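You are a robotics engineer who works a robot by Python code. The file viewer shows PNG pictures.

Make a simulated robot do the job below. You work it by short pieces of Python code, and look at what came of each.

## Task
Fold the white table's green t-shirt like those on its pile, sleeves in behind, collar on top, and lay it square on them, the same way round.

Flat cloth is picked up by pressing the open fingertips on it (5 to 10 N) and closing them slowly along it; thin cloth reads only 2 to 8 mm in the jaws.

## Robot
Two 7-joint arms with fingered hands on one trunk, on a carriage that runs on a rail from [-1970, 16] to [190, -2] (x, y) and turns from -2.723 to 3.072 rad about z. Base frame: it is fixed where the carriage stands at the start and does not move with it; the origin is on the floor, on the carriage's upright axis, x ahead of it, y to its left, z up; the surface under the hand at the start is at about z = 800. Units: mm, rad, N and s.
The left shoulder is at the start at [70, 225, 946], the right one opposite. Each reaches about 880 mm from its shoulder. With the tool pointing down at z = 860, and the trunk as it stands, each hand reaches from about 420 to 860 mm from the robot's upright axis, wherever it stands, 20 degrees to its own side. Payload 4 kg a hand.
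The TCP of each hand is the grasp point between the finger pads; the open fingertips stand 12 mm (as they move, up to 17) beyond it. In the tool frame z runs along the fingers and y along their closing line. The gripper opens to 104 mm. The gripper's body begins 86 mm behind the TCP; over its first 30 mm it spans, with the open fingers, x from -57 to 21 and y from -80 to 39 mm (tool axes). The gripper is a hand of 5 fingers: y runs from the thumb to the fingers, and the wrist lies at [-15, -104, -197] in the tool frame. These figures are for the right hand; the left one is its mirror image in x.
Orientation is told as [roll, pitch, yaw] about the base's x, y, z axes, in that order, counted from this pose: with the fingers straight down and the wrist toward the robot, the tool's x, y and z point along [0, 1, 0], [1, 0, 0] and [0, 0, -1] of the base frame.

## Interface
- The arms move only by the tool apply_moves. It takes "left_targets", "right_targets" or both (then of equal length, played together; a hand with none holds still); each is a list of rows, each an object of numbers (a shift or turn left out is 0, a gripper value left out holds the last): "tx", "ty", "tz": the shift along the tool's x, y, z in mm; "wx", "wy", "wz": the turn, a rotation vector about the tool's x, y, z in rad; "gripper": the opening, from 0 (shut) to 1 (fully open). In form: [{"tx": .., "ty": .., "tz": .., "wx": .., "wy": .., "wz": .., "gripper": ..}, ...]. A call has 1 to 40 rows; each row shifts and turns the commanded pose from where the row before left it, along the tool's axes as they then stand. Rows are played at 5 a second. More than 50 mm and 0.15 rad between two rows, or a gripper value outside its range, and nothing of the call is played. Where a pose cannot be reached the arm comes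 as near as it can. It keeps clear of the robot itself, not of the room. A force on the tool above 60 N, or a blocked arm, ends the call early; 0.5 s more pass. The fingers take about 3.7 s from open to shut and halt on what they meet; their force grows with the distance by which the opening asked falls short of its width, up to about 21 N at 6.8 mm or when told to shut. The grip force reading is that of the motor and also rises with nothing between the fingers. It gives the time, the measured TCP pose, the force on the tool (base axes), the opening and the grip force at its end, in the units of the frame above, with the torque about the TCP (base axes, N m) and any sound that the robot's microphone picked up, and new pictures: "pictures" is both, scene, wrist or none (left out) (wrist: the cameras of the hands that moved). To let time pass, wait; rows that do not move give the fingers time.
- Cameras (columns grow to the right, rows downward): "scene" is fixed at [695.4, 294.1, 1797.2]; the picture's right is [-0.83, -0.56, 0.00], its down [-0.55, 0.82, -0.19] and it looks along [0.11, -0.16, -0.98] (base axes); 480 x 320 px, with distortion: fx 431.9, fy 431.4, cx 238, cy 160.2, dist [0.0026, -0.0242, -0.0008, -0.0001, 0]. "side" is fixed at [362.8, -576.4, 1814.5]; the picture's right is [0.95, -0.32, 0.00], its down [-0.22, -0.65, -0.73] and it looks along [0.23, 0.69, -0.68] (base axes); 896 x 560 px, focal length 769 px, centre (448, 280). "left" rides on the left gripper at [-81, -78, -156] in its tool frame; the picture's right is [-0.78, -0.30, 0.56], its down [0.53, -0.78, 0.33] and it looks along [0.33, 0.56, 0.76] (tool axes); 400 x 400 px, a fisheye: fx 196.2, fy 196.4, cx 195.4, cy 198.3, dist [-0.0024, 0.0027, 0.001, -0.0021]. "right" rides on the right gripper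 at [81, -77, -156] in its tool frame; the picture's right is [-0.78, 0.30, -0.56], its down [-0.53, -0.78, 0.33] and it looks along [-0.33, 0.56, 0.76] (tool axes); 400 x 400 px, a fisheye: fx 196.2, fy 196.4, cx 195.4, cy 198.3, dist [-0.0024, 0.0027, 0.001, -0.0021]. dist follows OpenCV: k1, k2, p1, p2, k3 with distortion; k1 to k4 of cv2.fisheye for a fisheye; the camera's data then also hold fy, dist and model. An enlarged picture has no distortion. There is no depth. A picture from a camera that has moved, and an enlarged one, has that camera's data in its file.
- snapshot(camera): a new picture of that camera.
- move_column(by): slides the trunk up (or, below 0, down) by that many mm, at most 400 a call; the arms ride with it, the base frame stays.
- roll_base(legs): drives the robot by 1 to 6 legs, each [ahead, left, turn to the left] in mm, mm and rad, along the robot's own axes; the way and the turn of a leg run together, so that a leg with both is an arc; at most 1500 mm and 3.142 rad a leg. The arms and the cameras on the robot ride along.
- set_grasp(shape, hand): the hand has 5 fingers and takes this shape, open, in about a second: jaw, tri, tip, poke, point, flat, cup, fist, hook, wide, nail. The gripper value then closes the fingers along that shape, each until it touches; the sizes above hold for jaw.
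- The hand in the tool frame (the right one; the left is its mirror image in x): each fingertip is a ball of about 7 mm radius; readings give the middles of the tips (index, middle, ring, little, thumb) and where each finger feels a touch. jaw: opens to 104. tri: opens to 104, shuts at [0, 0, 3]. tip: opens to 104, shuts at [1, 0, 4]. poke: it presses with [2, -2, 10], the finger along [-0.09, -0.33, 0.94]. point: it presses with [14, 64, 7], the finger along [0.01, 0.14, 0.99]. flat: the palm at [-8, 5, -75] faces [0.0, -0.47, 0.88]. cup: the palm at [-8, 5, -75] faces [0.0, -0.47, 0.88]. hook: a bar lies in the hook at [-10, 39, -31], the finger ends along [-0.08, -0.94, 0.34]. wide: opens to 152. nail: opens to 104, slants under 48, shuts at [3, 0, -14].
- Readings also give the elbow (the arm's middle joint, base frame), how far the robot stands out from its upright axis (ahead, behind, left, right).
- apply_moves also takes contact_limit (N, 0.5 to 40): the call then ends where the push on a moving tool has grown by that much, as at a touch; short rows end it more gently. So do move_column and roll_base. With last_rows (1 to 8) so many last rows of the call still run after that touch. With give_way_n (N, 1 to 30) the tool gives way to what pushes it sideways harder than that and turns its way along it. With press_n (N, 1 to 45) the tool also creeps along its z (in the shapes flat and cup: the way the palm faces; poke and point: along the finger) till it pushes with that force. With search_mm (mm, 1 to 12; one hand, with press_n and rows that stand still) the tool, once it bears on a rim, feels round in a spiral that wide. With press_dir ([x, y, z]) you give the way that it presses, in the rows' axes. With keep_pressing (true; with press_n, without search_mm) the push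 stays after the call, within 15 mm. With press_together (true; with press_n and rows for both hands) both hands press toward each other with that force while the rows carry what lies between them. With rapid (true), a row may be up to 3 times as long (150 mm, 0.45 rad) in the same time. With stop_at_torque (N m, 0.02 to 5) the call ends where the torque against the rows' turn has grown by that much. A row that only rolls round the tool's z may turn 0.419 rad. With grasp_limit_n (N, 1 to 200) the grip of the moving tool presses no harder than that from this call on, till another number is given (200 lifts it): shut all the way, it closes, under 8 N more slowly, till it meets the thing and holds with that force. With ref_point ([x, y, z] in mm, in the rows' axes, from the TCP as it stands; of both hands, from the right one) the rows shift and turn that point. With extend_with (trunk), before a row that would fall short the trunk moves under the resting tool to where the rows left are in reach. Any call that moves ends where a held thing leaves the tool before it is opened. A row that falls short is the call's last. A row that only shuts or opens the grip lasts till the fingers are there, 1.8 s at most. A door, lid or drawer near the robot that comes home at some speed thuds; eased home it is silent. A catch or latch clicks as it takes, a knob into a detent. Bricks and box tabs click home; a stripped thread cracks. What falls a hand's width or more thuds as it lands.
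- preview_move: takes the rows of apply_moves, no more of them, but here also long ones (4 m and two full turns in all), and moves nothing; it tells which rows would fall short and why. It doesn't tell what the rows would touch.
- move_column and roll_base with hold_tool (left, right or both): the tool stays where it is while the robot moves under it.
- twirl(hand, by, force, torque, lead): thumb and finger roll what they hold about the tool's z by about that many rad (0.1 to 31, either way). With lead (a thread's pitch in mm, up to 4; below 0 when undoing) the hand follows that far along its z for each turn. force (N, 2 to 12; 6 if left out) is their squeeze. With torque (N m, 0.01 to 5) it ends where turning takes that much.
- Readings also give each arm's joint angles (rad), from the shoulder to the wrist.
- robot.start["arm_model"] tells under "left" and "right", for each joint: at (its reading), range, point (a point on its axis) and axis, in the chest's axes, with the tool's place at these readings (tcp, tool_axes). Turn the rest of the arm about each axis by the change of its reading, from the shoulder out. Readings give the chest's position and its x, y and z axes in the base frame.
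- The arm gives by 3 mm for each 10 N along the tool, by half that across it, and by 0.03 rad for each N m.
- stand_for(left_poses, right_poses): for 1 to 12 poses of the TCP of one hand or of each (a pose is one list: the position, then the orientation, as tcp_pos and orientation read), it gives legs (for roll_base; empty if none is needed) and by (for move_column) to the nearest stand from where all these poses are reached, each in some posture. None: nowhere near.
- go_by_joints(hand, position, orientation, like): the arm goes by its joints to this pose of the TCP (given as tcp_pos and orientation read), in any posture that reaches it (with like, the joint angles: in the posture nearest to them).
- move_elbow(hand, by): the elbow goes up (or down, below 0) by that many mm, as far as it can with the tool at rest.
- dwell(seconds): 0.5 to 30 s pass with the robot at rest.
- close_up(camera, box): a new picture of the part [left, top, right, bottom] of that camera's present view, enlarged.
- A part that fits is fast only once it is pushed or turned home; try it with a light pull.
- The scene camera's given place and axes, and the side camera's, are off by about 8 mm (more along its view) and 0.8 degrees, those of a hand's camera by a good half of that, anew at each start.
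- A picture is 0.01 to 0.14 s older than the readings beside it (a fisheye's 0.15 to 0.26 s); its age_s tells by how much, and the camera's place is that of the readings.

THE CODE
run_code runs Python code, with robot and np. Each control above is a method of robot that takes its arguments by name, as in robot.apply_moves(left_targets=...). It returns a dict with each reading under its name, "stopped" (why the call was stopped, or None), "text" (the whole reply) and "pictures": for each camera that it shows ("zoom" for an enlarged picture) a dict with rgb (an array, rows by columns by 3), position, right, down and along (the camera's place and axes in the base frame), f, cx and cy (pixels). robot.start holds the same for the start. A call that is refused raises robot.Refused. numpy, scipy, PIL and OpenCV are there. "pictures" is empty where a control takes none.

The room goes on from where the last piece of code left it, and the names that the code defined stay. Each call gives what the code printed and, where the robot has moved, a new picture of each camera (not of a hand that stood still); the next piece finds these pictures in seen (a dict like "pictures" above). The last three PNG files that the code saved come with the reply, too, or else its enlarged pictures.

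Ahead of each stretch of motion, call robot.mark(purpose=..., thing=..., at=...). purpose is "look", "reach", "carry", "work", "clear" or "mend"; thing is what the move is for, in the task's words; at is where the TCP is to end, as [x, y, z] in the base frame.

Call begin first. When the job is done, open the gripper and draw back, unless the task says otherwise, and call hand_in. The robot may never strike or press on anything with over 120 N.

Request:
begin()

```text
The code runs in /workdir/runs/start0.
time_s: 0.0
left_tcp_pos: [445.0, 438.9, 1123.3]
left_orientation: [0.002, 0.0, 0.0]
left_contact_force: [0.0, 0.0, 0.0]
left_moment: [0.0, 0.0, 0.0]
left_gripper_width: 103.6
left_grasp_force: 0.0
left_shape: jaw
left_fingertips: [[-6.5, 58.3, 3.2], [11.3, 58.9, 4.6], [28.0, 59.9, -0.4], [44.7, 56.7, -18.2], [-0.4, -59.3, 1.5]]
left_joint angles: [0.063, 2.173, 0.511, 1.475, 2.079, -1.473, 0.199]
left_elbow: [75.0, 500.0, 1147.0]
right_tcp_pos: [621.2, -66.7, 1024.6]
right_orientation: [-0.002, 0.002, 0.0]
right_contact_force: [0.0, 0.0, 0.0]
right_moment: [0.0, 0.0, 0.0]
right_gripper_width: 103.6
right_grasp_force: 0.1
right_shape: jaw
right_fingertips: [[6.0, 57.7, 2.2], [-11.1, 58.7, 4.2], [-27.8, 58.9, 0.4], [-43.1, 56.8, -19.2], [0.1, -58.1, 2.3]]
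right_joint angles: [1.944, 0.349, -1.278, 1.326, -1.868, 1.696, -2.222]
right_elbow: [371.0, -323.0, 1070.0]
trunk travel left (down, up): [-441.0, 499.0]
robot x, y, heading: [1.2, 0.6, -0.002]
stands out: [700.0, 2190.0, 570.0, 400.0]
chest position: [0.0, 0.0, 945.7]
chest axes: [[1.0, 0.0, 0.0], [0.0, 1.0, 0.0], [0.0, 0.0, 1.0]]
at 0 s; pictures: scene, right, left, side
```

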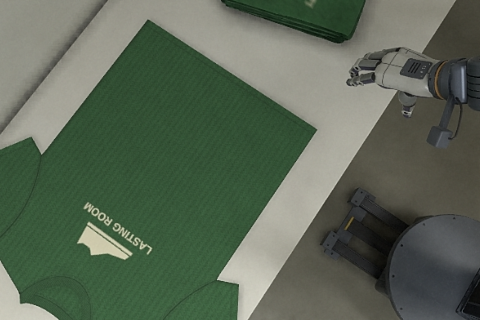

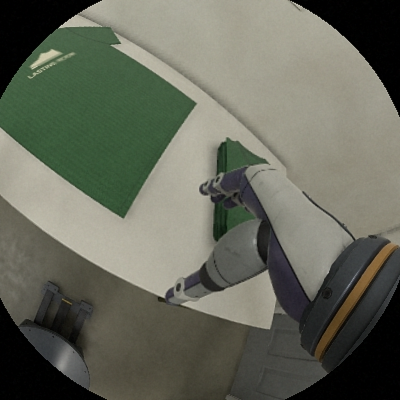

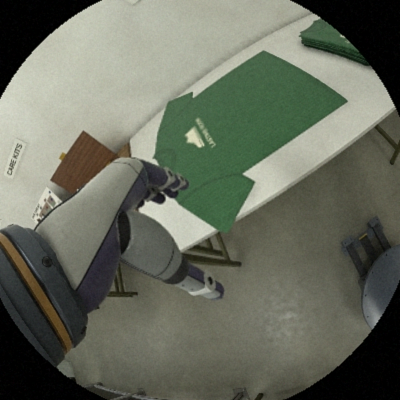

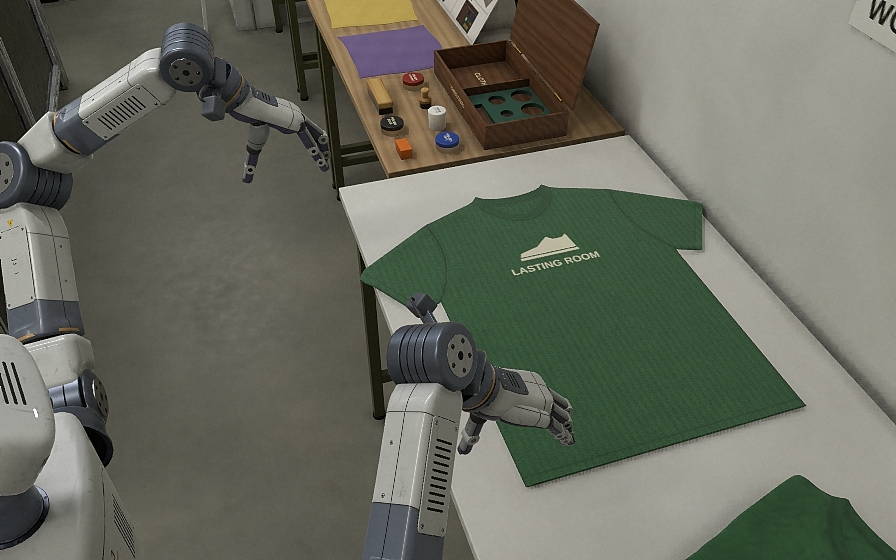

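```python
import numpy as np, cv2, json
from PIL import Image
print(robot.start.keys())
for k,v in robot.start['pictures'].items():
    print(k,{a:(b if a!='rgb' else b.shape) for a,b in v.items()})
print(robot.start['arm_model'])
r=robot.close_up(camera='scene',box=[200,0,400,100])
Image.fromarray(r['pictures']['zoom']['rgb']).save('a.png')
print({a:(b if a!='rgb' else b.shape) for a,b in r['pictures']['zoom'].items()})
r=robot.close_up(camera='right',box=[170,110,310,250])
Image.fromarray(r['pictures']['zoom']['rgb']).save('b.png')
r=robot.close_up(camera='left',box=[280,0,400,100])
Image.fromarray(r['pictures']['zoom']['rgb']).save('c.png')
```

```text
dict_keys(['stopped', 'text', 'time_s', 'left_tcp_pos', 'left_orientation', 'left_contact_force', 'left_moment', 'left_gripper_width', 'left_grasp_force', 'left_shape', 'left_fingertips', 'left_joint angles', 'left_elbow', 'right_tcp_pos', 'right_orientation', 'right_contact_force', 'right_moment', 'right_gripper_width', 'right_grasp_force', 'right_shape', 'right_fingertips', 'right_joint angles', 'right_elbow', 'trunk travel left (down, up)', 'robot x, y, heading', 'stands out', 'chest position', 'chest axes', 'pictures', 'arm_model'])
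scene {'position': array([ 695.4,  294.1, 1797.2]), 'right': array([-0.8314, -0.5557,  0.    ]), 'down': array([-0.5455,  0.8162, -0.1904]), 'along': array([ 0.1058, -0.1583, -0.9817]), 'f': 431.9, 'cx': 238.0, 'cy': 160.2, 'fy': 431.4, 'dist': array([ 0.0026, -0.0242, -0.0008, -0.0001,  0.    ]), 'model': 'radial', 'age_s': 0.05, 'rgb': (320, 480, 3)}
right {'position': array([ 543.9,   14.8, 1180. ]), 'right': array([ 0.2961, -0.7747,  0.5588]), 'down': array([-0.7769, -0.5357, -0.331 ]), 'along': array([ 0.5557, -0.3361, -0.7605]), 'f': 196.2, 'cx': 195.4, 'cy': 198.3, 'fy': 196.4, 'dist': array([-0.0024,  0.0027,  0.001 , -0.0021]), 'model': 'fisheye', 'age_s': 0.196, 'rgb': (400, 400, 3)}
left {'position': array([ 368. ,  357. , 1279.2]), 'right': array([-0.2948, -0.7764, -0.5571]), 'down': array([-0.7766,  0.5344, -0.3338]), 'along': array([ 0.5568,  0.3341, -0.7604]), 'f': 196.2, 'cx': 195.4, 'cy': 198.3, 'fy': 196.4, 'dist': array([-0.0024,  0.0027,  0.001 , -0.0021]), 'model': 'fisheye', 'age_s': 0.242, 'rgb': (400, 400, 3)}
side {'position': array([ 362.8, -576.4, 1814.5]), 'right': array([ 0.9482, -0.3177,  0.    ]), 'down': array([-0.2169, -0.6474, -0.7306]), 'along': array([ 0.2321,  0.6928, -0.6828]), 'f': 769.3, 'cx': 448.0, 'cy': 280.0, 'age_s': 0.048, 'rgb': (560, 896, 3)}
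{'left': {'at': [0.06301, 2.17311, 0.51121, 1.47428, 2.07851, -1.47358, 0.19827], 'range': [[-1.15192, 2.96706], [-0.40143, 2.56563], [-2.56563, 2.56563], [0.03491, 2.51327], [-2.86234, 2.86234], [-2.00713, 2.00713], [-3.00197, 3.00197]], 'point': [[70.0, 155.0, 0.0], [70.0, 225.0, 0.0], [66.4, 309.0, 57.7], [74.8, 499.6, 201.4], [158.2, 496.4, 264.0], [340.5, 453.6, 374.8], [373.6, 453.7, 330.9]], 'axis': [[0.0, -1.0, 0.0], [0.998, 0.0, 0.0629], [0.0356, -0.824, -0.5655], [0.5335, 0.4941, -0.6864], [-0.8377, 0.1966, -0.5096], [-0.1572, -0.9803, -0.1197], [-0.6019, -0.001, 0.7986]], 'slides': [False, False, False, False, False, False, False], 'tcp': [444.9, 438.9, 177.6], 'tool_axes': [[-0.0001, 1.0, 0.0012], [1.0, 0.0001, 0.0001], [0.0001, 0.0012, -1.0]]}, 'right': {'at': [1.9443, 0.34889, -1.27758, 1.32628, -1.8682, 1.69681, -2.22093], 'range': [[-1.15192, 2.96706], [-0.40143, 2.56563], [-2.56563, 2.56563], [0.03491, 2.51327], [-2.86234, 2.86234], [-2.00713, 2.00713], [-3.00197, 3.00197]], 'point': [[70.0, -155.0, 0.0], [70.0, -225.0, 0.0], [159.2, -259.9, 35.0], [371.4, -323.3, 124.4], [428.9, -253.4, 176.3], [517.1, -81.4, 276.4], [550.1, -81.5, 232.4]], 'axis': [[0.0, -1.0, 0.0], [0.365, 0.0, -0.931], [0.8749, -0.3419, 0.343], [-0.4414, -0.2717, 0.8552], [0.4051, 0.7901, 0.4601], [-0.6362, 0.605, -0.4789], [0.6005, -0.0014, -0.7996]], 'slides': [False, False, False, False, False, False, False], 'tcp': [621.2, -66.8, 78.9], 'tool_axes': [[0.0005, 1.0, -0.0014], [1.0, -0.0005, -0.0016], [-0.0016, -0.0014, -1.0]]}}
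{'position': array([ 695.4,  294.1, 1797.2]), 'right': array([-0.8314, -0.5557,  0.    ]), 'down': array([-0.5455,  0.8162, -0.1904]), 'along': array([ 0.1058, -0.1583, -0.9817]), 'f': 1036.0, 'cx': 91.1, 'cy': 392.1, 'age_s': 0.05, 'rgb': (320, 480, 3)}
at 0 s; pictures: a.png, b.png, c.png
```

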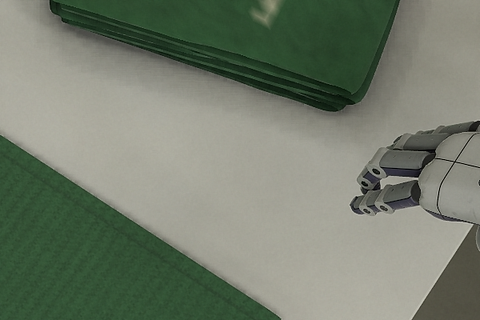

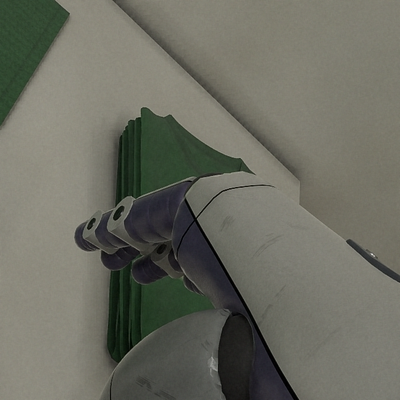

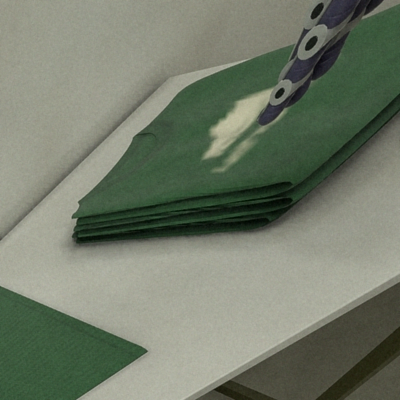

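```python
def proj(cam,P):
    P=np.asarray(P,float); sh=P.shape[:-1]
    d=P.reshape(-1,3)-cam['position']
    x=d@cam['right']; y=d@cam['down']; z=d@cam['along']
    fx=cam['f']; fy=cam.get('fy',fx); m=cam.get('model')
    if m=='fisheye':
        r=np.hypot(x,y)+1e-9; th=np.arctan2(r,z); k=cam['dist']
        td=th*(1+k[0]*th**2+k[1]*th**4+k[2]*th**6+k[3]*th**8)
        u=td*x/r; v=td*y/r
    else:
        z=np.where(z<1,1e-3,z)
        u=x/z; v=y/z
        if m=='radial':
            k1,k2,p1,p2,k3=cam['dist']; r2=np.minimum(u*u+v*v,1.5)
            s=1+k1*r2+k2*r2**2+k3*r2**3
            u,v=u*s+2*p1*u*v+p2*(r2+2*u*u), v*s+p1*(r2+2*v*v)+2*p2*u*v
    return np.stack([u*fx+cam['cx'],v*fy+cam['cy']],-1).reshape(sh+(2,))
def ray(cam,uv):
    fx=cam['f']; fy=cam.get('fy',fx); m=cam.get('model')
    u=(uv[0]-cam['cx'])/fx; v=(uv[1]-cam['cy'])/fy
    if m=='fisheye':
        td=np.hypot(u,v); th=td; k=cam['dist']
        for i in range(10): th=td/(1+k[0]*th**2+k[1]*th**4+k[2]*th**6+k[3]*th**8)
        d=np.array([np.sin(th)*u/td,np.sin(th)*v/td,np.cos(th)])
    else:
        if m=='radial':
            K=np.array([[fx,0,cam['cx']],[0,fy,cam['cy']],[0,0,1]])
            u,v=cv2.undistortPoints(np.array([[uv]],float),K,np.array(cam['dist']))[0,0]
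        d=np.array([u,v,1.]); d/=np.linalg.norm(d)
    return d[0]*cam['right']+d[1]*cam['down']+d[2]*cam['along']
def onz(cam,uv,z=800):
    d=ray(cam,uv); return cam['position']+d*(z-cam['position'][2])/d[2]
def tri(obs):
    A=np.zeros((3,3));b=np.zeros(3)
    for c,uv in obs:
        d=ray(c,uv); M=np.eye(3)-np.outer(d,d); A+=M; b+=M@c['position']
    p=np.linalg.solve(A,b)
    return p,[np.linalg.norm(np.cross(p-c['position'],ray(c,uv))) for c,uv in obs]
def top(cam,z=800,xr=(350,1350),yr=(-600,1000),s=0.7,grid=True,step=100):
    # image: up = +x, left = +y
    ys=np.arange(yr[1],yr[0],-1/s); xs=np.arange(xr[1],xr[0],-1/s)
    Y,X=np.meshgrid(ys,xs)
    uv=proj(cam,np.stack([X,Y,np.full_like(X,z)],-1)).astype(np.float32)
    im=cv2.remap(np.ascontiguousarray(cam['rgb']),uv[...,0],uv[...,1],cv2.INTER_CUBIC)
    if grid:
        ov=im.copy()
        for x in range(int(np.ceil(xr[0]/step)*step),int(xr[1]),step):
            r=int(round((xr[1]-x)*s)); cv2.line(ov,(0,r),(im.shape[1],r),(255,255,0),1); cv2.putText(im,str(x),(2,r-2),0,0.4,(255,0,0),1); cv2.putText(ov,str(x),(2,r-2),0,0.4,(255,0,0),1)
        for y in range(int(np.ceil(yr[0]/step)*step),int(yr[1]),step):
            c=int(round((yr[1]-y)*s)); cv2.line(ov,(c,0),(c,im.shape[0]),(255,255,0),1); cv2.putText(im,str(y),(c+2,12),0,0.4,(255,0,0),1); cv2.putText(ov,str(y),(c+2,12),0,0.4,(255,0,0),1)
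        im=cv2.addWeighted(im,0.7,ov,0.3,0)
    return im
def sv(im,n): Image.fromarray(im).save(n+'.png')
P0=robot.start['pictures']
sv(top(P0['scene']),'a'); sv(top(P0['side']),'b'); sv(np.vstack([top(P0['left'],s=0.55),top(P0['right'],s=0.55)]),'c')
```

```text
at 0 s; pictures: a.png, b.png, c.png
```

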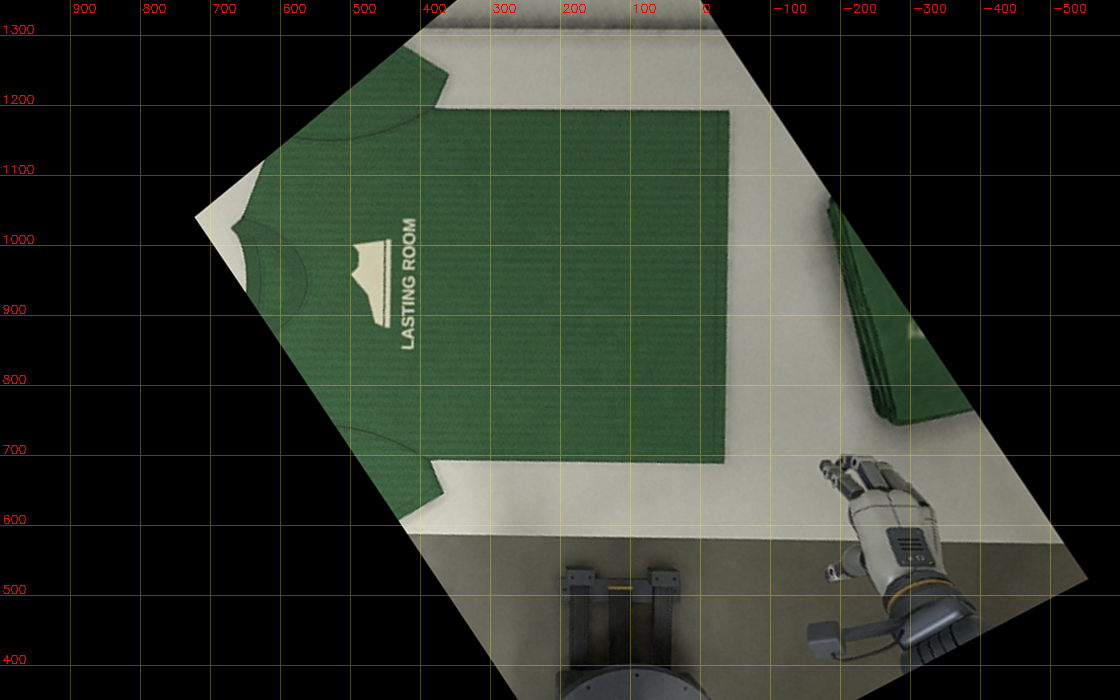

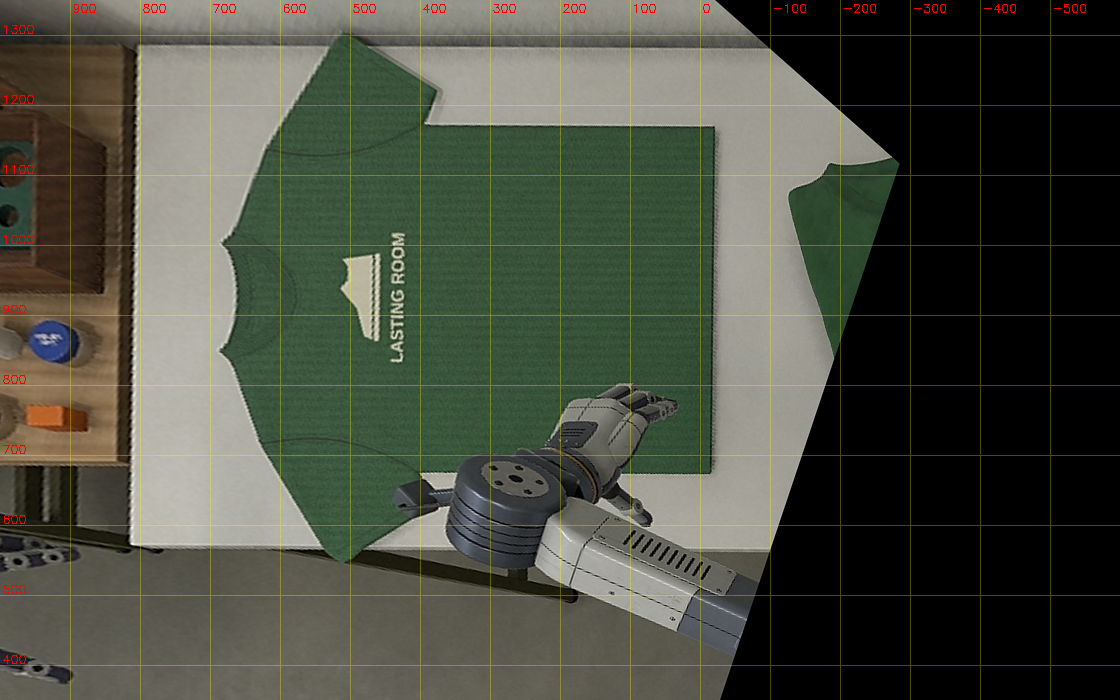

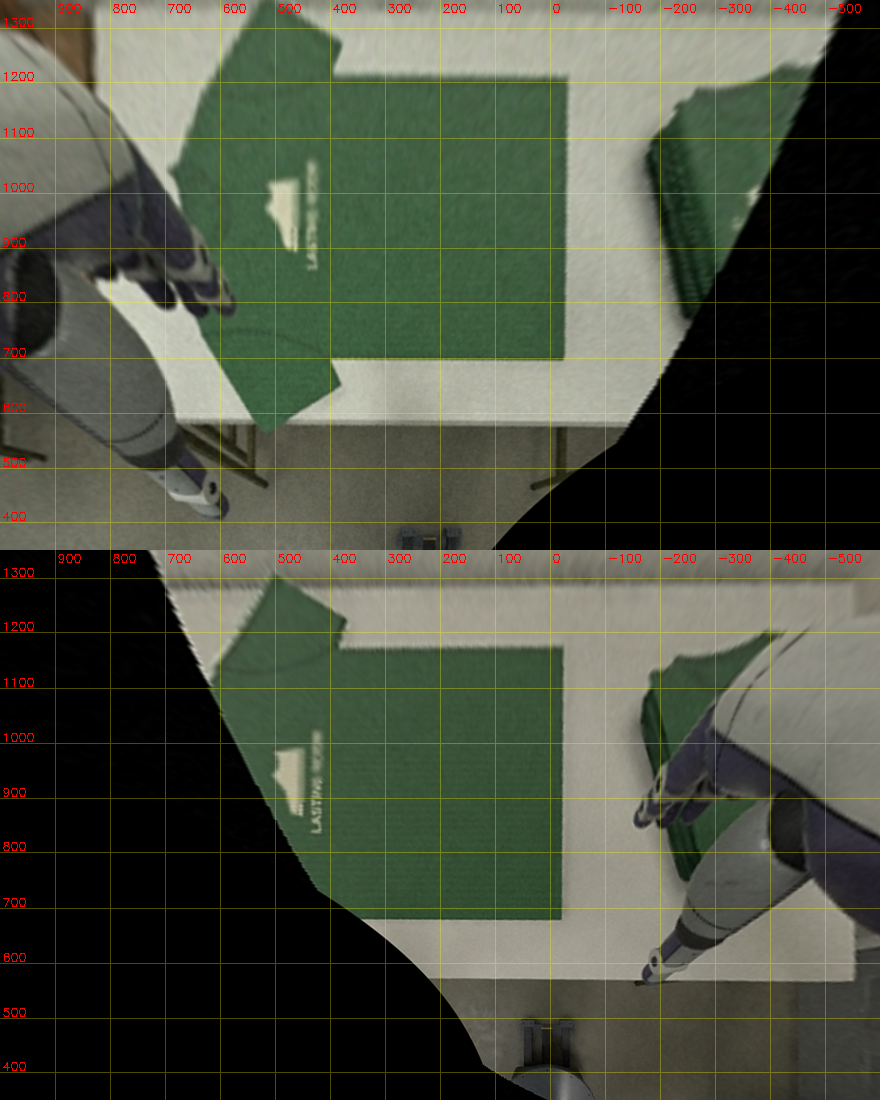

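```python
Z={}
def zoom(camera,box,n=None):
    r=robot.close_up(camera=camera,box=[int(b) for b in box]); c=r['pictures']['zoom']
    if n: sv(c['rgb'],n)
    return c
Z['sidepile']=zoom('side',[676,440,896,560],'a')
Z['leftpile']=zoom('left',[295,10,365,80])
Z['scenepile']=zoom('scene',[290,0,380,60])
Z['rightpile']=zoom('right',[200,125,280,205])
def up(im,k): return cv2.resize(im,None,fx=k,fy=k,interpolation=cv2.INTER_CUBIC)
def gam(im,g=0.6): return (255*(im/255.)**g).astype(np.uint8)
sv(gam(np.hstack([up(Z['leftpile']['rgb'],1.5),up(Z['rightpile']['rgb'],1.5)])),'b')
sv(gam(up(Z['scenepile']['rgb'],2)),'c')
```

```text
at 0 s; pictures: a.png, b.png, c.png
```

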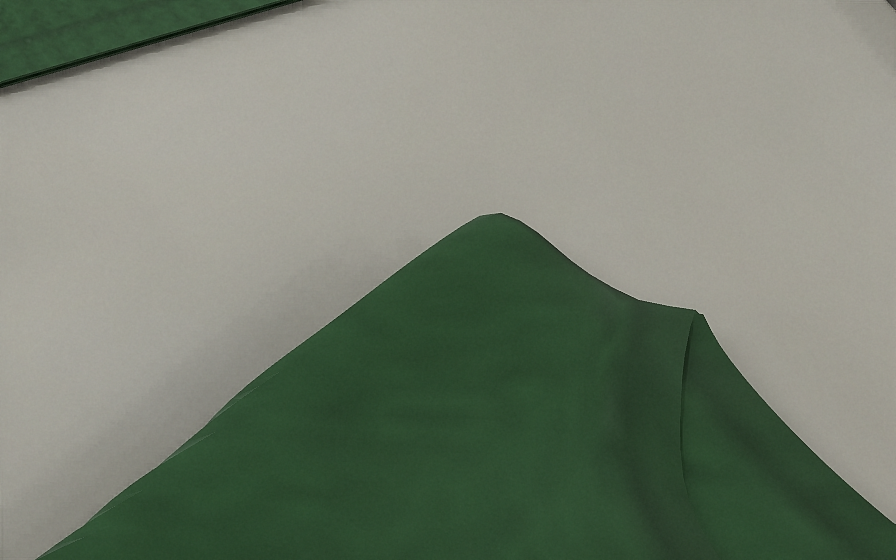

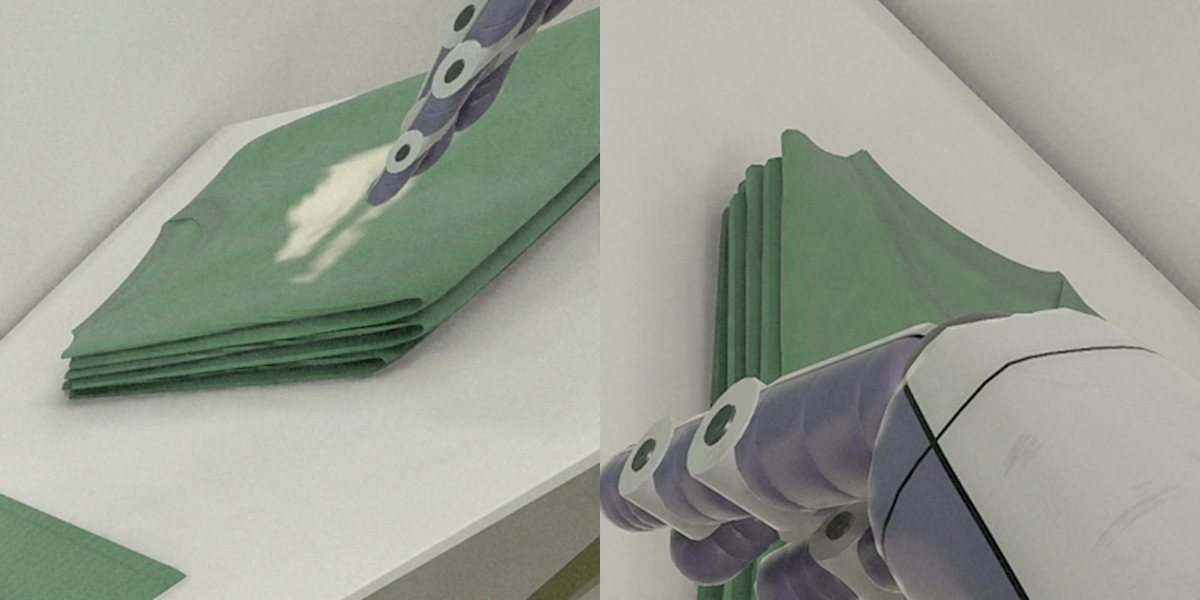

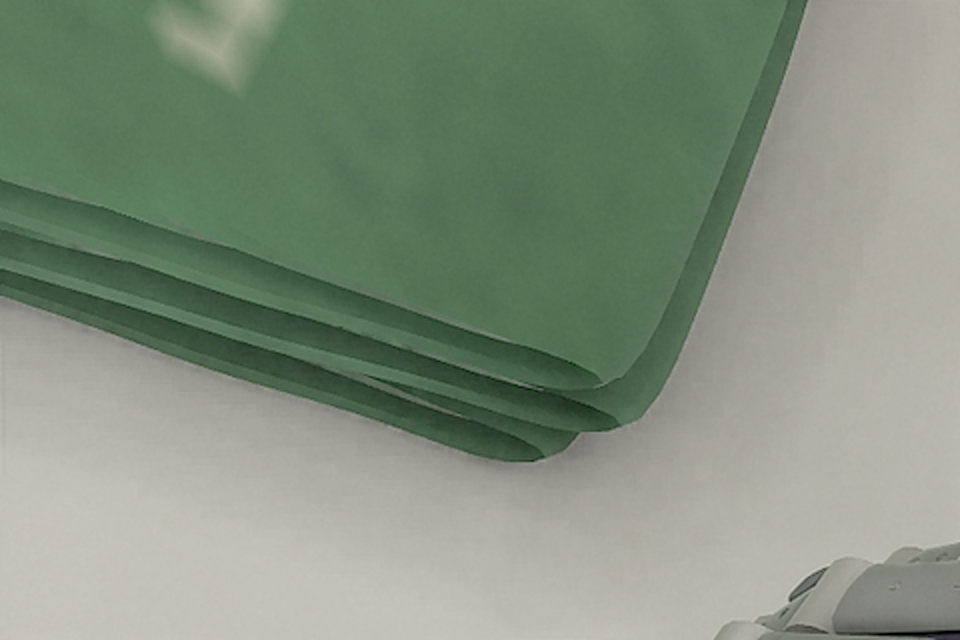

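```python
feat={'hemN':(680,-20),'hemF':(1182,-24),'pitN':(682,398),'pitF':(1182,392),'slvN':(636,382),'slvF':(1232,374),'neckF':(1012,680),'logoA':(1000,455),'logoB':(875,457)}
sizes={'scene':(480,320),'side':(896,560),'left':(400,400),'right':(400,400)}
FZ={}
def patch(cam,xy,z=802,h=40,s=3):
    return top(cam,z,(xy[0]-h,xy[0]+h),(xy[1]-h,xy[1]+h),s,grid=False)
rows=[]
for cn in ['scene','side','left','right']:
    row=[]
    for k,xy in feat.items():
        uv=proj(P0[cn],[xy[0],xy[1],802]); W,H=sizes[cn]
        w,h=W/6,H/6
        l=int(np.clip(uv[0]-w/2,0,W-w)); t=int(np.clip(uv[1]-h/2,0,H-h))
        try:
            c=zoom(cn,[l,t,l+w,t+h]); FZ[cn,k]=c
            p=patch(c,xy,s=2)
        except Exception as e:
            print(cn,k,e); p=np.zeros((160,160,3),np.uint8)
        row.append(p)
    rows.append(np.hstack(row))
sv(np.vstack(rows),'a')
```

```text
at 0 s; pictures: a.png
```

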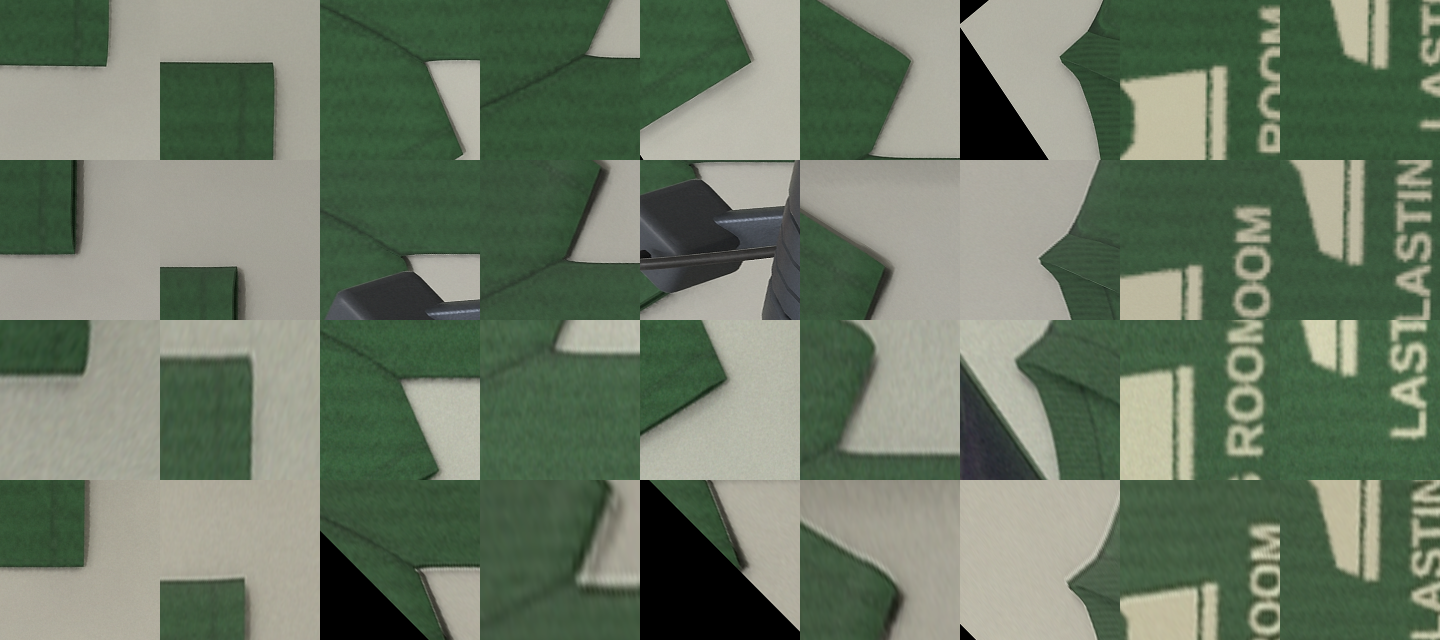

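```python
from scipy.optimize import least_squares
from scipy.spatial.transform import Rotation as Rot
px={'scene':[(107,65),(113,63),(106,61),(105,55),(111,61),(111,61),(100,58),(106,66),(108,68)],
'side':[(73,93),(76,107),(84,94),(87,100),None,(85,106),(79,99),(81,105),(83,104)],
'left':[(85,54),(91,37),(80,59),(73,31),(86,59),(76,27),(56,41),(73,46),(76,56)],
'right':[(85,86),(84,99),(97,89),(95,105),(104,87),(99,112),(107,103),(97,103),(98,101)]}
names=list(feat); cams=['scene','side','left','right']
OBS=[]
for cn in cams:
    for k,p in zip(names,px[cn]):
        if p is None: continue
        Pw=np.array([feat[k][0]+(80-p[1])/2,feat[k][1]+(80-p[0])/2,802.])
        c=P0[cn]; R=np.stack([c['right'],c['down'],c['along']],1)
        d=Pw-c['position']; d=R.T@d; d/=np.linalg.norm(d)
        OBS.append((cn,k,d))
def corr(c,e):
    R=np.stack([c['right'],c['down'],c['along']],1)
    c2=dict(c); c2['position']=c['position']+R@e[:3]; R2=R@Rot.from_rotvec(e[3:]).as_matrix()
    c2['right'],c2['down'],c2['along']=R2.T; return c2
def res(x):
    E={cn:x[6*i:6*i+6] for i,cn in enumerate(cams)}; zt=x[24]; pts=x[25:].reshape(-1,2); r=[]
    for cn,k,d in OBS:
        c=corr(P0[cn],E[cn]); R=np.stack([c['right'],c['down'],c['along']],1)
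        v=R.T@(np.append(pts[names.index(k)],zt)-c['position']); v/=np.linalg.norm(v)
        r+=list((v-d)/0.0008)
    for cn in cams:
        s=1 if cn in('scene','side') else 0.55
        r+=list(E[cn][:3]/(np.array([5,5,8])*s)); r+=list(E[cn][3:]/(0.009*s))
    r.append((zt-803)/10)
    return np.array(r)
x0=np.concatenate([np.zeros(24),[803],np.array(list(feat.values()),float).ravel()])
sol=least_squares(res,x0,x_scale='jac'); x=sol.x
ERR={cn:x[6*i:6*i+6] for i,cn in enumerate(cams)}
np.set_printoptions(precision=3,suppress=True,linewidth=150)
print(sol.cost,x[24]); print(ERR); print(dict(zip(names,x[25:].reshape(-1,2).round(1).tolist())))
C=lambda pics,cn,key=None: corr(pics[key or cn],ERR[cn])
sv(top(C(P0,'side'),x[24]),'a')
# pile
pl=corr(Z['leftpile'],ERR['left']); pr=corr(Z['rightpile'],ERR['right']); ps=corr(Z['sidepile'],ERR['side']); pc=corr(Z['scenepile'],ERR['scene'])
print('neck L',tri([(ps,(699,311)),(pr,((863-600)/1.5,150/1.5))]))
print('corner far L',tri([(ps,(495,213)),(pr,((790-600)/1.5,129/1.5)),(pl,(63/1.5,357/1.5))]))
print('corner near L',tri([(pc,(600/2,385/2)),(pl,(424/1.5,302/1.5))]))
print('neck R',tri([(pr,((1060-600)/1.5,272/1.5)),(pl,(163/1.5,224/1.5))]))
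```

```text
16.51206824292353 804.7802277215613
{'scene': array([ 1.291,  2.164,  2.517, -0.013, -0.001, -0.003]), 'side': array([ 2.18 ,  1.263, -2.225,  0.003,  0.003, -0.002]), 'left': array([ 1.724,  1.907,  0.004, -0.005,  0.007,  0.005]), 'right': array([ 1.212, -2.7  , -1.377,  0.003, -0.004,  0.006])}
{'hemN': [679.7, -18.9], 'hemF': [1176.2, -23.5], 'pitN': [681.6, 395.6], 'pitF': [1180.3, 391.2], 'slvN': [636.3, 376.7], 'slvF': [1227.5, 371.4], 'neckF': [1011.4, 680.9], 'logoA': [996.0, 453.5], 'logoB': [870.6, 454.7]}
neck L (array([1094.2  , -202.885,  843.677]), [np.float64(0.3124384726680982), np.float64(0.30955676708579777)])
corner far L (array([1042.589, -152.954,  856.621]), [np.float64(0.4684679988470975), np.float64(2.1232915714195473), np.float64(2.135558713716035)])
corner near L (array([ 743.444, -232.226,  852.439]), [np.float64(0.3810053801177216), np.float64(0.36849827940564295)])
neck R (array([1146.642, -355.057,  835.098]), [np.float64(1.3898403037235887), np.float64(1.384378663138082)])
at 0 s; pictures: a.png
```

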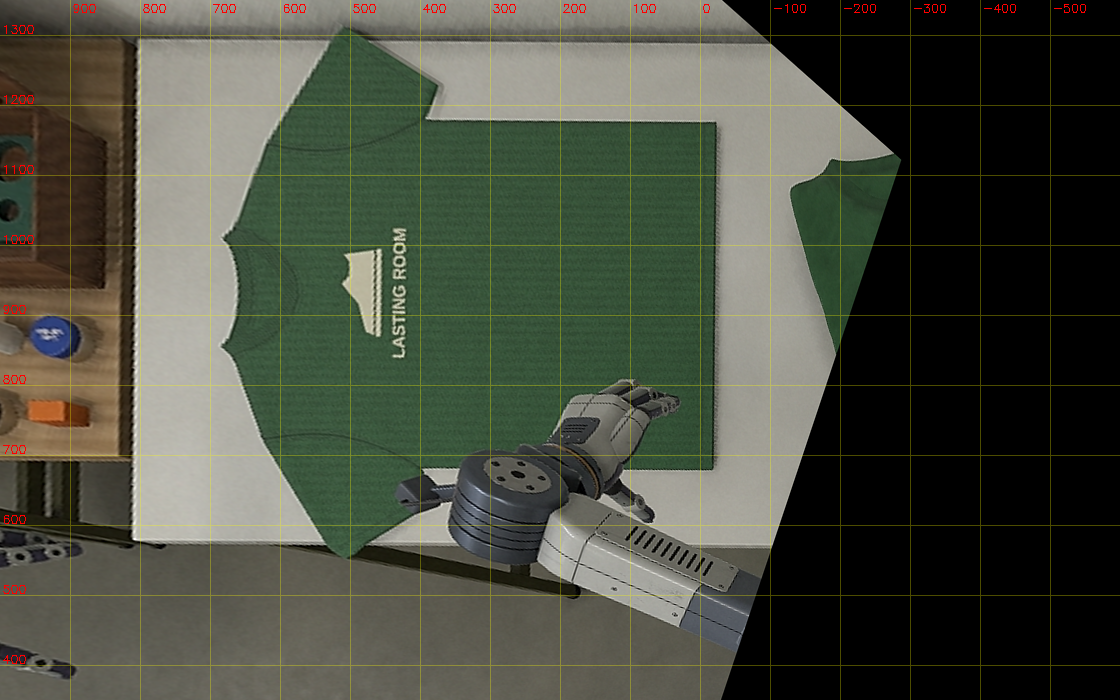

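```python
AM=robot.start['arm_model']
R0=np.array([[0,1,0],[1,0,0],[0,0,-1.]]).T
def Rori(o): return Rot.from_euler('xyz',o).as_matrix()@R0
def oriof(R): return Rot.from_matrix(R@R0.T).as_euler('xyz')
def rod(a,t):
    K=np.array([[0,-a[2],a[1]],[a[2],0,-a[0]],[-a[1],a[0],0]]); return np.eye(3)+np.sin(t)*K+(1-np.cos(t))*K@K
for h in AM:
    m=AM[h]; m['A']=np.array(m['axis']); m['A']/=np.linalg.norm(m['A'],axis=1)[:,None]; m['P']=np.array(m['point']); m['rg']=np.array(m['range'])
def fk(h,q,full=False):
    m=AM[h]; R=np.eye(3); t=np.zeros(3); ax=[];pt=[]
    for i in range(7):
        ax.append(R@m['A'][i]); pt.append(R@m['P'][i]+t)
        Ri=rod(m['A'][i],q[i]-m['at'][i]); t=R@(m['P'][i]-Ri@m['P'][i])+t; R=R@Ri
    p=R@np.array(m['tcp'])+t; Rt=R@np.array(m['tool_axes']).T
    return (p,Rt,np.array(ax),np.array(pt)) if full else (p,Rt)
for h in AM:
    p,R,ax,pt=fk(h,AM[h]['at'],True)
    print(h,np.linalg.norm(pt[3]-pt[1]),np.linalg.norm(pt[5]-pt[3]),R.T@(pt[5]-p),R.T@(pt[6]-p),R.T@ax[6])
def ik(h,p,R,q0,it=60):
    q=np.array(q0,float); rg=AM[h]['rg']
    for i in range(it):
        pp,RR,ax,pt=fk(h,q,True)
        e=np.concatenate([(p-pp)/300,Rot.from_matrix(R@RR.T).as_rotvec()])
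        if np.linalg.norm(e)<1e-3: break
        J=np.vstack([np.cross(ax,pp-pt).T/300,ax.T]); act=np.ones(7)
        for k in range(3):
            Ja=J*act; dq=Ja.T@np.linalg.solve(Ja@Ja.T+1e-3*np.eye(6),e)
            bad=((q<=rg[:,0]+0.031)&(dq<0))|((q>=rg[:,1]-0.031)&(dq>0))
            if not bad.any(): break
            act[bad]=0
        dq*=min(1,0.4/np.abs(dq).max()); q=np.clip(q+dq,rg[:,0]+0.03,rg[:,1]-0.03)
    return q,np.linalg.norm(e)
for pose,h in [([1070,0,805,0,0,0],'right'),([1070,640,805,0,0,0],'left'),([790,640,805,0,0,0],'left'),([1170,0,805,0,-0.4,0],'right'),([1100,-280,855,0,0,0],'left')]:
    print(pose,h,robot.stand_for(**{h+'_poses':[pose]})['text'])
print(robot.stand_for(left_poses=[[790,640,805,0,0,0],[790,640,1060,0,0,0],[620,640,805,0,0,0]],right_poses=[[790,0,805,0,0,0],[790,0,1060,0,0,0],[620,0,805,0,0,0]]))
```

```text
left 340.5732813947683 320.5932781578553 [  14.947 -104.379 -197.193] [  14.991  -71.283 -153.289] [ 0.    -0.602 -0.799]
right 340.5586733589382 320.6993919545218 [ -14.929 -104.409 -197.313] [ -14.95   -71.338 -153.366] [0.    0.602 0.799]
[1070, 0, 805, 0, 0, 0] right legs: [[189.9, -1.6, 0.0], [0.0, 0.0, 1.047]]
by: 0.0
[1070, 640, 805, 0, 0, 0] left legs: None
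by: None
[790, 640, 805, 0, 0, 0] left legs: [[189.9, -1.6, 0.0], [0.0, 0.0, -0.262]]
by: 0.0
[1170, 0, 805, 0, -0.4, 0] right legs: [[189.9, -1.6, 0.0], [0.0, 0.0, 1.047]]
by: 0.0
[1100, -280, 855, 0, 0, 0] left legs: [[189.9, -1.6, 0.0], [0.0, 0.0, -1.571]]
by: 100.0
{'stopped': None, 'text': 'legs: [[189.9, -1.6, 0.0]]\nby: 200.0', 'legs': [[189.9, -1.6, 0.0]], 'by': 200.0, 'pictures': {}}
at 0 s; pictures: scene, side
```

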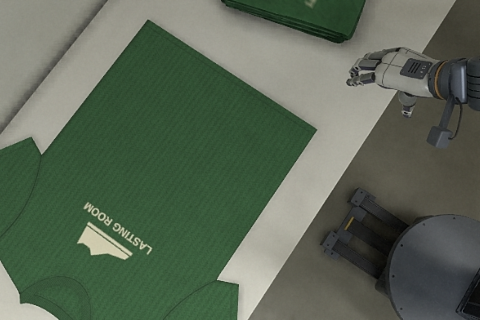

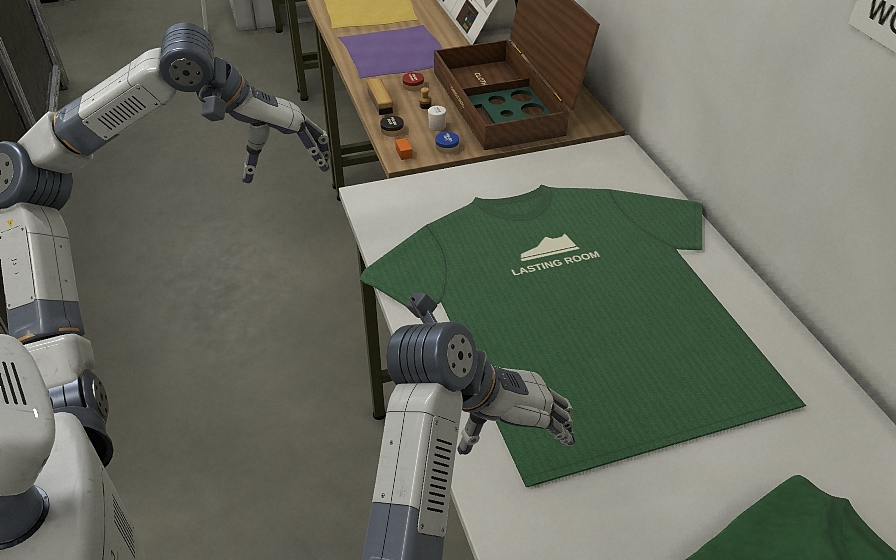

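```python
a=zoom('side',[500,420,650,514]); b=zoom('side',[440,160,590,254]); c=zoom('side',[340,220,490,314])
sv(gam(a['rgb']),'a'); sv(gam(b['rgb']),'b'); sv(gam(c['rgb']),'c')
S0=C(P0,'side')
for n,c_ in [('b',b),('c',c)]: Z[n]=corr(c_,ERR['side'])
```

```text
at 0 s; pictures: a.png, b.png, c.png
```

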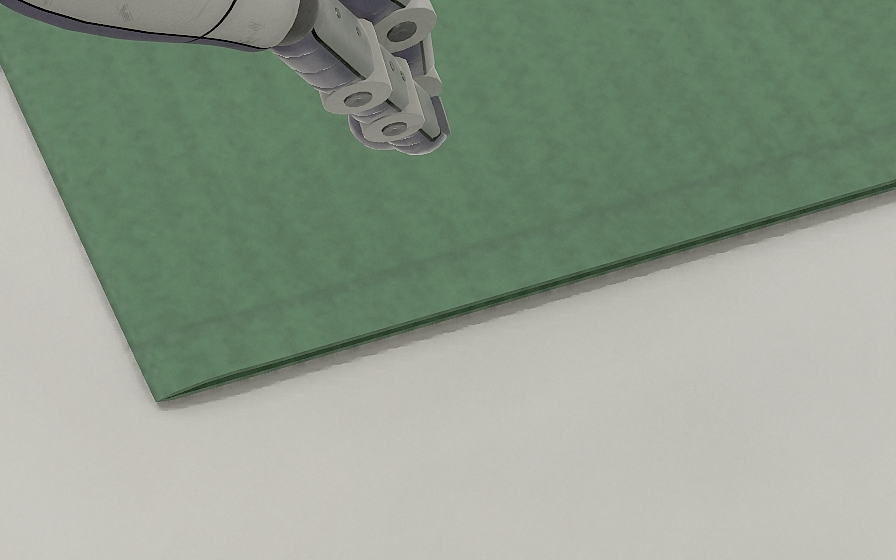

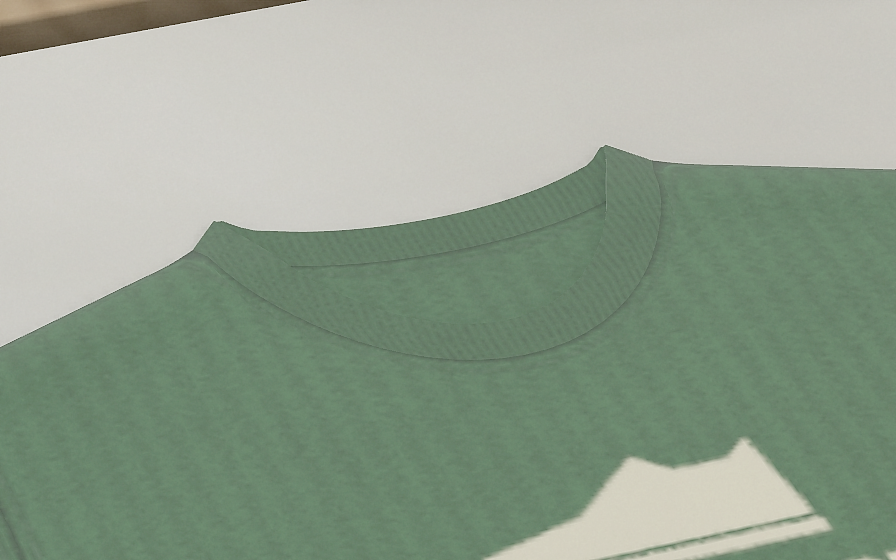

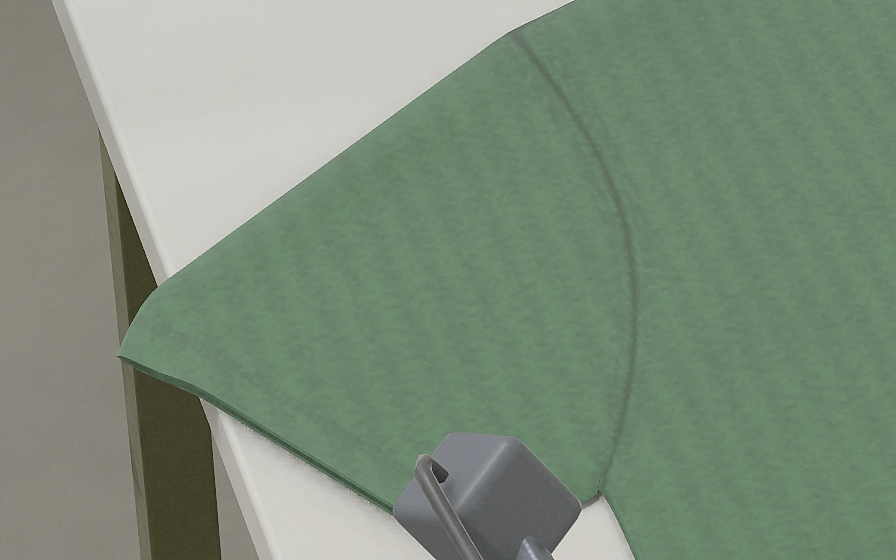

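```python
from scipy.interpolate import PchipInterpolator
from scipy.spatial.transform import Slerp
ST=robot.start
def pose(h,st=None):
    st=st or ST; return np.array(st[h+'_tcp_pos'],float),Rori(st[h+'_orientation'])
def Ryp(yaw=0,fwd=0,roll=0):
    # degrees: yaw about z, fwd = fingers tilt away from the wrist, roll about the closing line
    return (Rot.from_euler('z',yaw,degrees=True)*Rot.from_euler('y',-fwd,degrees=True)*Rot.from_euler('x',roll,degrees=True)).as_matrix()@R0
def path(p0,Rr0,way,ease=True):
    # way: list of (n_rows,pos,R,grip)
    t=np.concatenate([[0],np.cumsum([w[0] for w in way])]).astype(float)
    Ps=np.array([p0]+[w[1] for w in way],float); Rs=Rot.from_matrix([Rr0]+[w[2] for w in way])
    tt=np.arange(1,t[-1]+1)
    if ease and t[-1]>3:
        v=np.ones(len(tt)); v[0]=0.5; v[-1]=0.45; v[-2]=0.85; tt=np.cumsum(v)/v.sum()*t[-1]; tt[-1]=t[-1]
    Pp=PchipInterpolator(t,Ps)(tt); RR=Slerp(t,Rs)(tt).as_matrix()
    g=[way[min(np.searchsorted(t[1:],x-1e-6),len(way)-1)][3] for x in tt]
    return list(zip(Pp,RR,g))
def torows(p,R,pts):
    rows=[]
    for p1,R1,g in pts:
        t=R.T@(p1-p); w=Rot.from_matrix(R.T@R1).as_rotvec()
        r=dict(tx=float(t[0]),ty=float(t[1]),tz=float(t[2]),wx=float(w[0]),wy=float(w[1]),wz=float(w[2]))
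        if g is not None: r['gripper']=float(g)
        rows.append(r); p,R=p1,R1
    return rows
def mk(L=None,Rw=None,ease=True):
    kw={}
    for h,w in (('left',L),('right',Rw)):
        if w is not None:
            p,R=pose(h); kw[h+'_targets']=torows(p,R,path(p,R,w,ease))
    return kw
def show(r,extra=()):
    print('t',r['time_s'],'stopped',r['stopped'])
    for h in('left','right'):
        print(h,r[h+'_tcp_pos'],np.degrees(r[h+'_orientation']).round(1),'F',r[h+'_contact_force'],'w',r[h+'_gripper_width'],'gf',r[h+'_grasp_force'],'q',r[h+'_joint angles'],'el',r[h+'_elbow'])
    print('chest',r['chest position'],r['robot x, y, heading'])
    ex=[l for l in r['text'].split('\n') if not l.startswith(('left_','right_','time_s','trunk travel','robot x','stands out','chest '))]
    ex+=[l for l in r['text'].split('\n') if 'touch' in l and l not in ex]
    print(ex)
def do(r):
    global ST; ST=r; show(r); return r
def go(L=None,Rw=None,ease=True,**kw): return do(robot.apply_moves(**mk(L,Rw,ease),**kw))
def pv(L=None,Rw=None,ease=True): print(robot.preview_move(**mk(L,Rw,ease))['text'])
def simpath(h,pts,q,chest,psi=0):
    Rc=Rot.from_euler('z',psi,degrees=True).as_matrix(); out=[]
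    for p,R,g in pts:
        q,e=ik(h,Rc.T@(p-np.array(chest)),Rc.T@R,q); pt=fk(h,q,True)[3]
        out.append((e,q.copy(),Rc@pt[3]+chest,np.linalg.norm(pt[5]-pt[1])))
    return out
for dz in (0,200):
  for h,y0,y1 in (('left',620,560),('right',10,-50)):
    p,R=pose(h); p=p+[190,0,dz]
    way=[(10,[788,y0,810],Ryp(),None),(10,[600,y1,1320],Ryp(0,30),None),(10,[930,y1,1050],Ryp(0,30),None),(10,[640,y1,820],Ryp(0,30),None)]
    o=simpath(h,path(p,R,way,False),ST[h+'_joint angles'],[190,0,946+dz])
    print(dz,h,'maxerr',max(a[0] for a in o).round(4))
    for i in (9,19,29,39): print('   ',o[i][0].round(3),o[i][1].round(2),o[i][2].round(),o[i][3].round())
```

```text
0 left maxerr 0.0008
    0.0 [-0.82  2.    0.55  1.04  2.21 -0.84 -0.38] [ 382.  530. 1037.] 593.0
    0.0 [ 0.06  2.25  0.72  0.81  2.11 -1.44 -0.24] [ 263.  481. 1170.] 623.0
    0.0 [-0.88  2.29  0.87  0.68  2.36 -0.7  -0.43] [ 449.  472. 1085.] 635.0
    0.001 [-0.32  0.87  0.97  1.97  1.29 -1.1  -0.21] [206. 496. 747.] 399.0
0 right maxerr 0.0078
    0.0 [ 1.63  0.31 -1.47  1.63 -2.13  1.52 -1.83] [ 589. -309.  968.] 481.0
    0.0 [ 2.53  0.27 -1.06  1.35 -1.89  1.96 -2.18] [ 444. -300. 1223.] 540.0
    0.0 [ 1.88  0.31 -1.37  1.28 -2.34  1.27 -2.14] [ 572. -311. 1051.] 554.0
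    0.008 [ 1.59  0.47 -1.61  2.48 -2.71  1.97 -1.35] [ 573. -360.  950.] 252.0
200 left maxerr 0.0817
    0.082 [-1.12  2.09  0.26  1.12  2.83 -0.33 -0.78] [ 424.  518. 1203.] 580.0
    0.0 [ 0.62  2.45 -0.54  1.64  2.82 -0.7  -0.58] [ 126.  450. 1364.] 481.0
    0.0 [-1.02  2.15  0.62  1.02  2.83 -0.23 -0.81] [ 435.  504. 1233.] 595.0
    0.0 [-0.86  1.03  0.58  1.77  1.75 -0.18 -0.63] [ 147.  523. 1026.] 449.0
200 right maxerr 0.0032
    0.0 [ 1.32  0.29 -1.66  1.56 -2.46  1.28 -1.69] [ 581. -304. 1063.] 497.0
    0.0 [ 2.23  0.45 -1.1   2.09 -1.88  1.98 -1.68] [ 502. -358. 1345.] 366.0
    0.0 [ 1.61  0.41 -1.57  1.51 -2.65  1.16 -1.79] [ 580. -342. 1160.] 507.0
    0.003 [ 1.72  0.   -2.54  2.24 -2.83  1.76 -0.47] [ 599. -215. 1181.] 324.0
at 0 s; pictures: none, as the robot has not moved
```

```python
robot.mark(purpose='reach',thing='green t-shirt',at=[788,10,810])
r=do(robot.roll_base(legs=[[188,-1.6,0]]))
```

```text
t 1.9 stopped None
left [636.5, 435.0, 1122.8] [ 0.1  0.  -0.3] F [0.3, 0.2, -0.3] w 103.6 gf 0.0 q [0.063, 2.173, 0.511, 1.475, 2.079, -1.473, 0.199] el [266.0, 497.0, 1147.0]
right [810.2, -71.5, 1024.2] [-0.1  0.1 -0.3] F [0.4, -0.1, -0.1] w 103.6 gf 0.0 q [1.944, 0.349, -1.278, 1.326, -1.868, 1.696, -2.22] el [558.0, -327.0, 1070.0]
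chest [189.2, -1.8, 945.7] [189.2, -0.9, -0.002]
[]
at 2 s; pictures: scene, right, left, side
```

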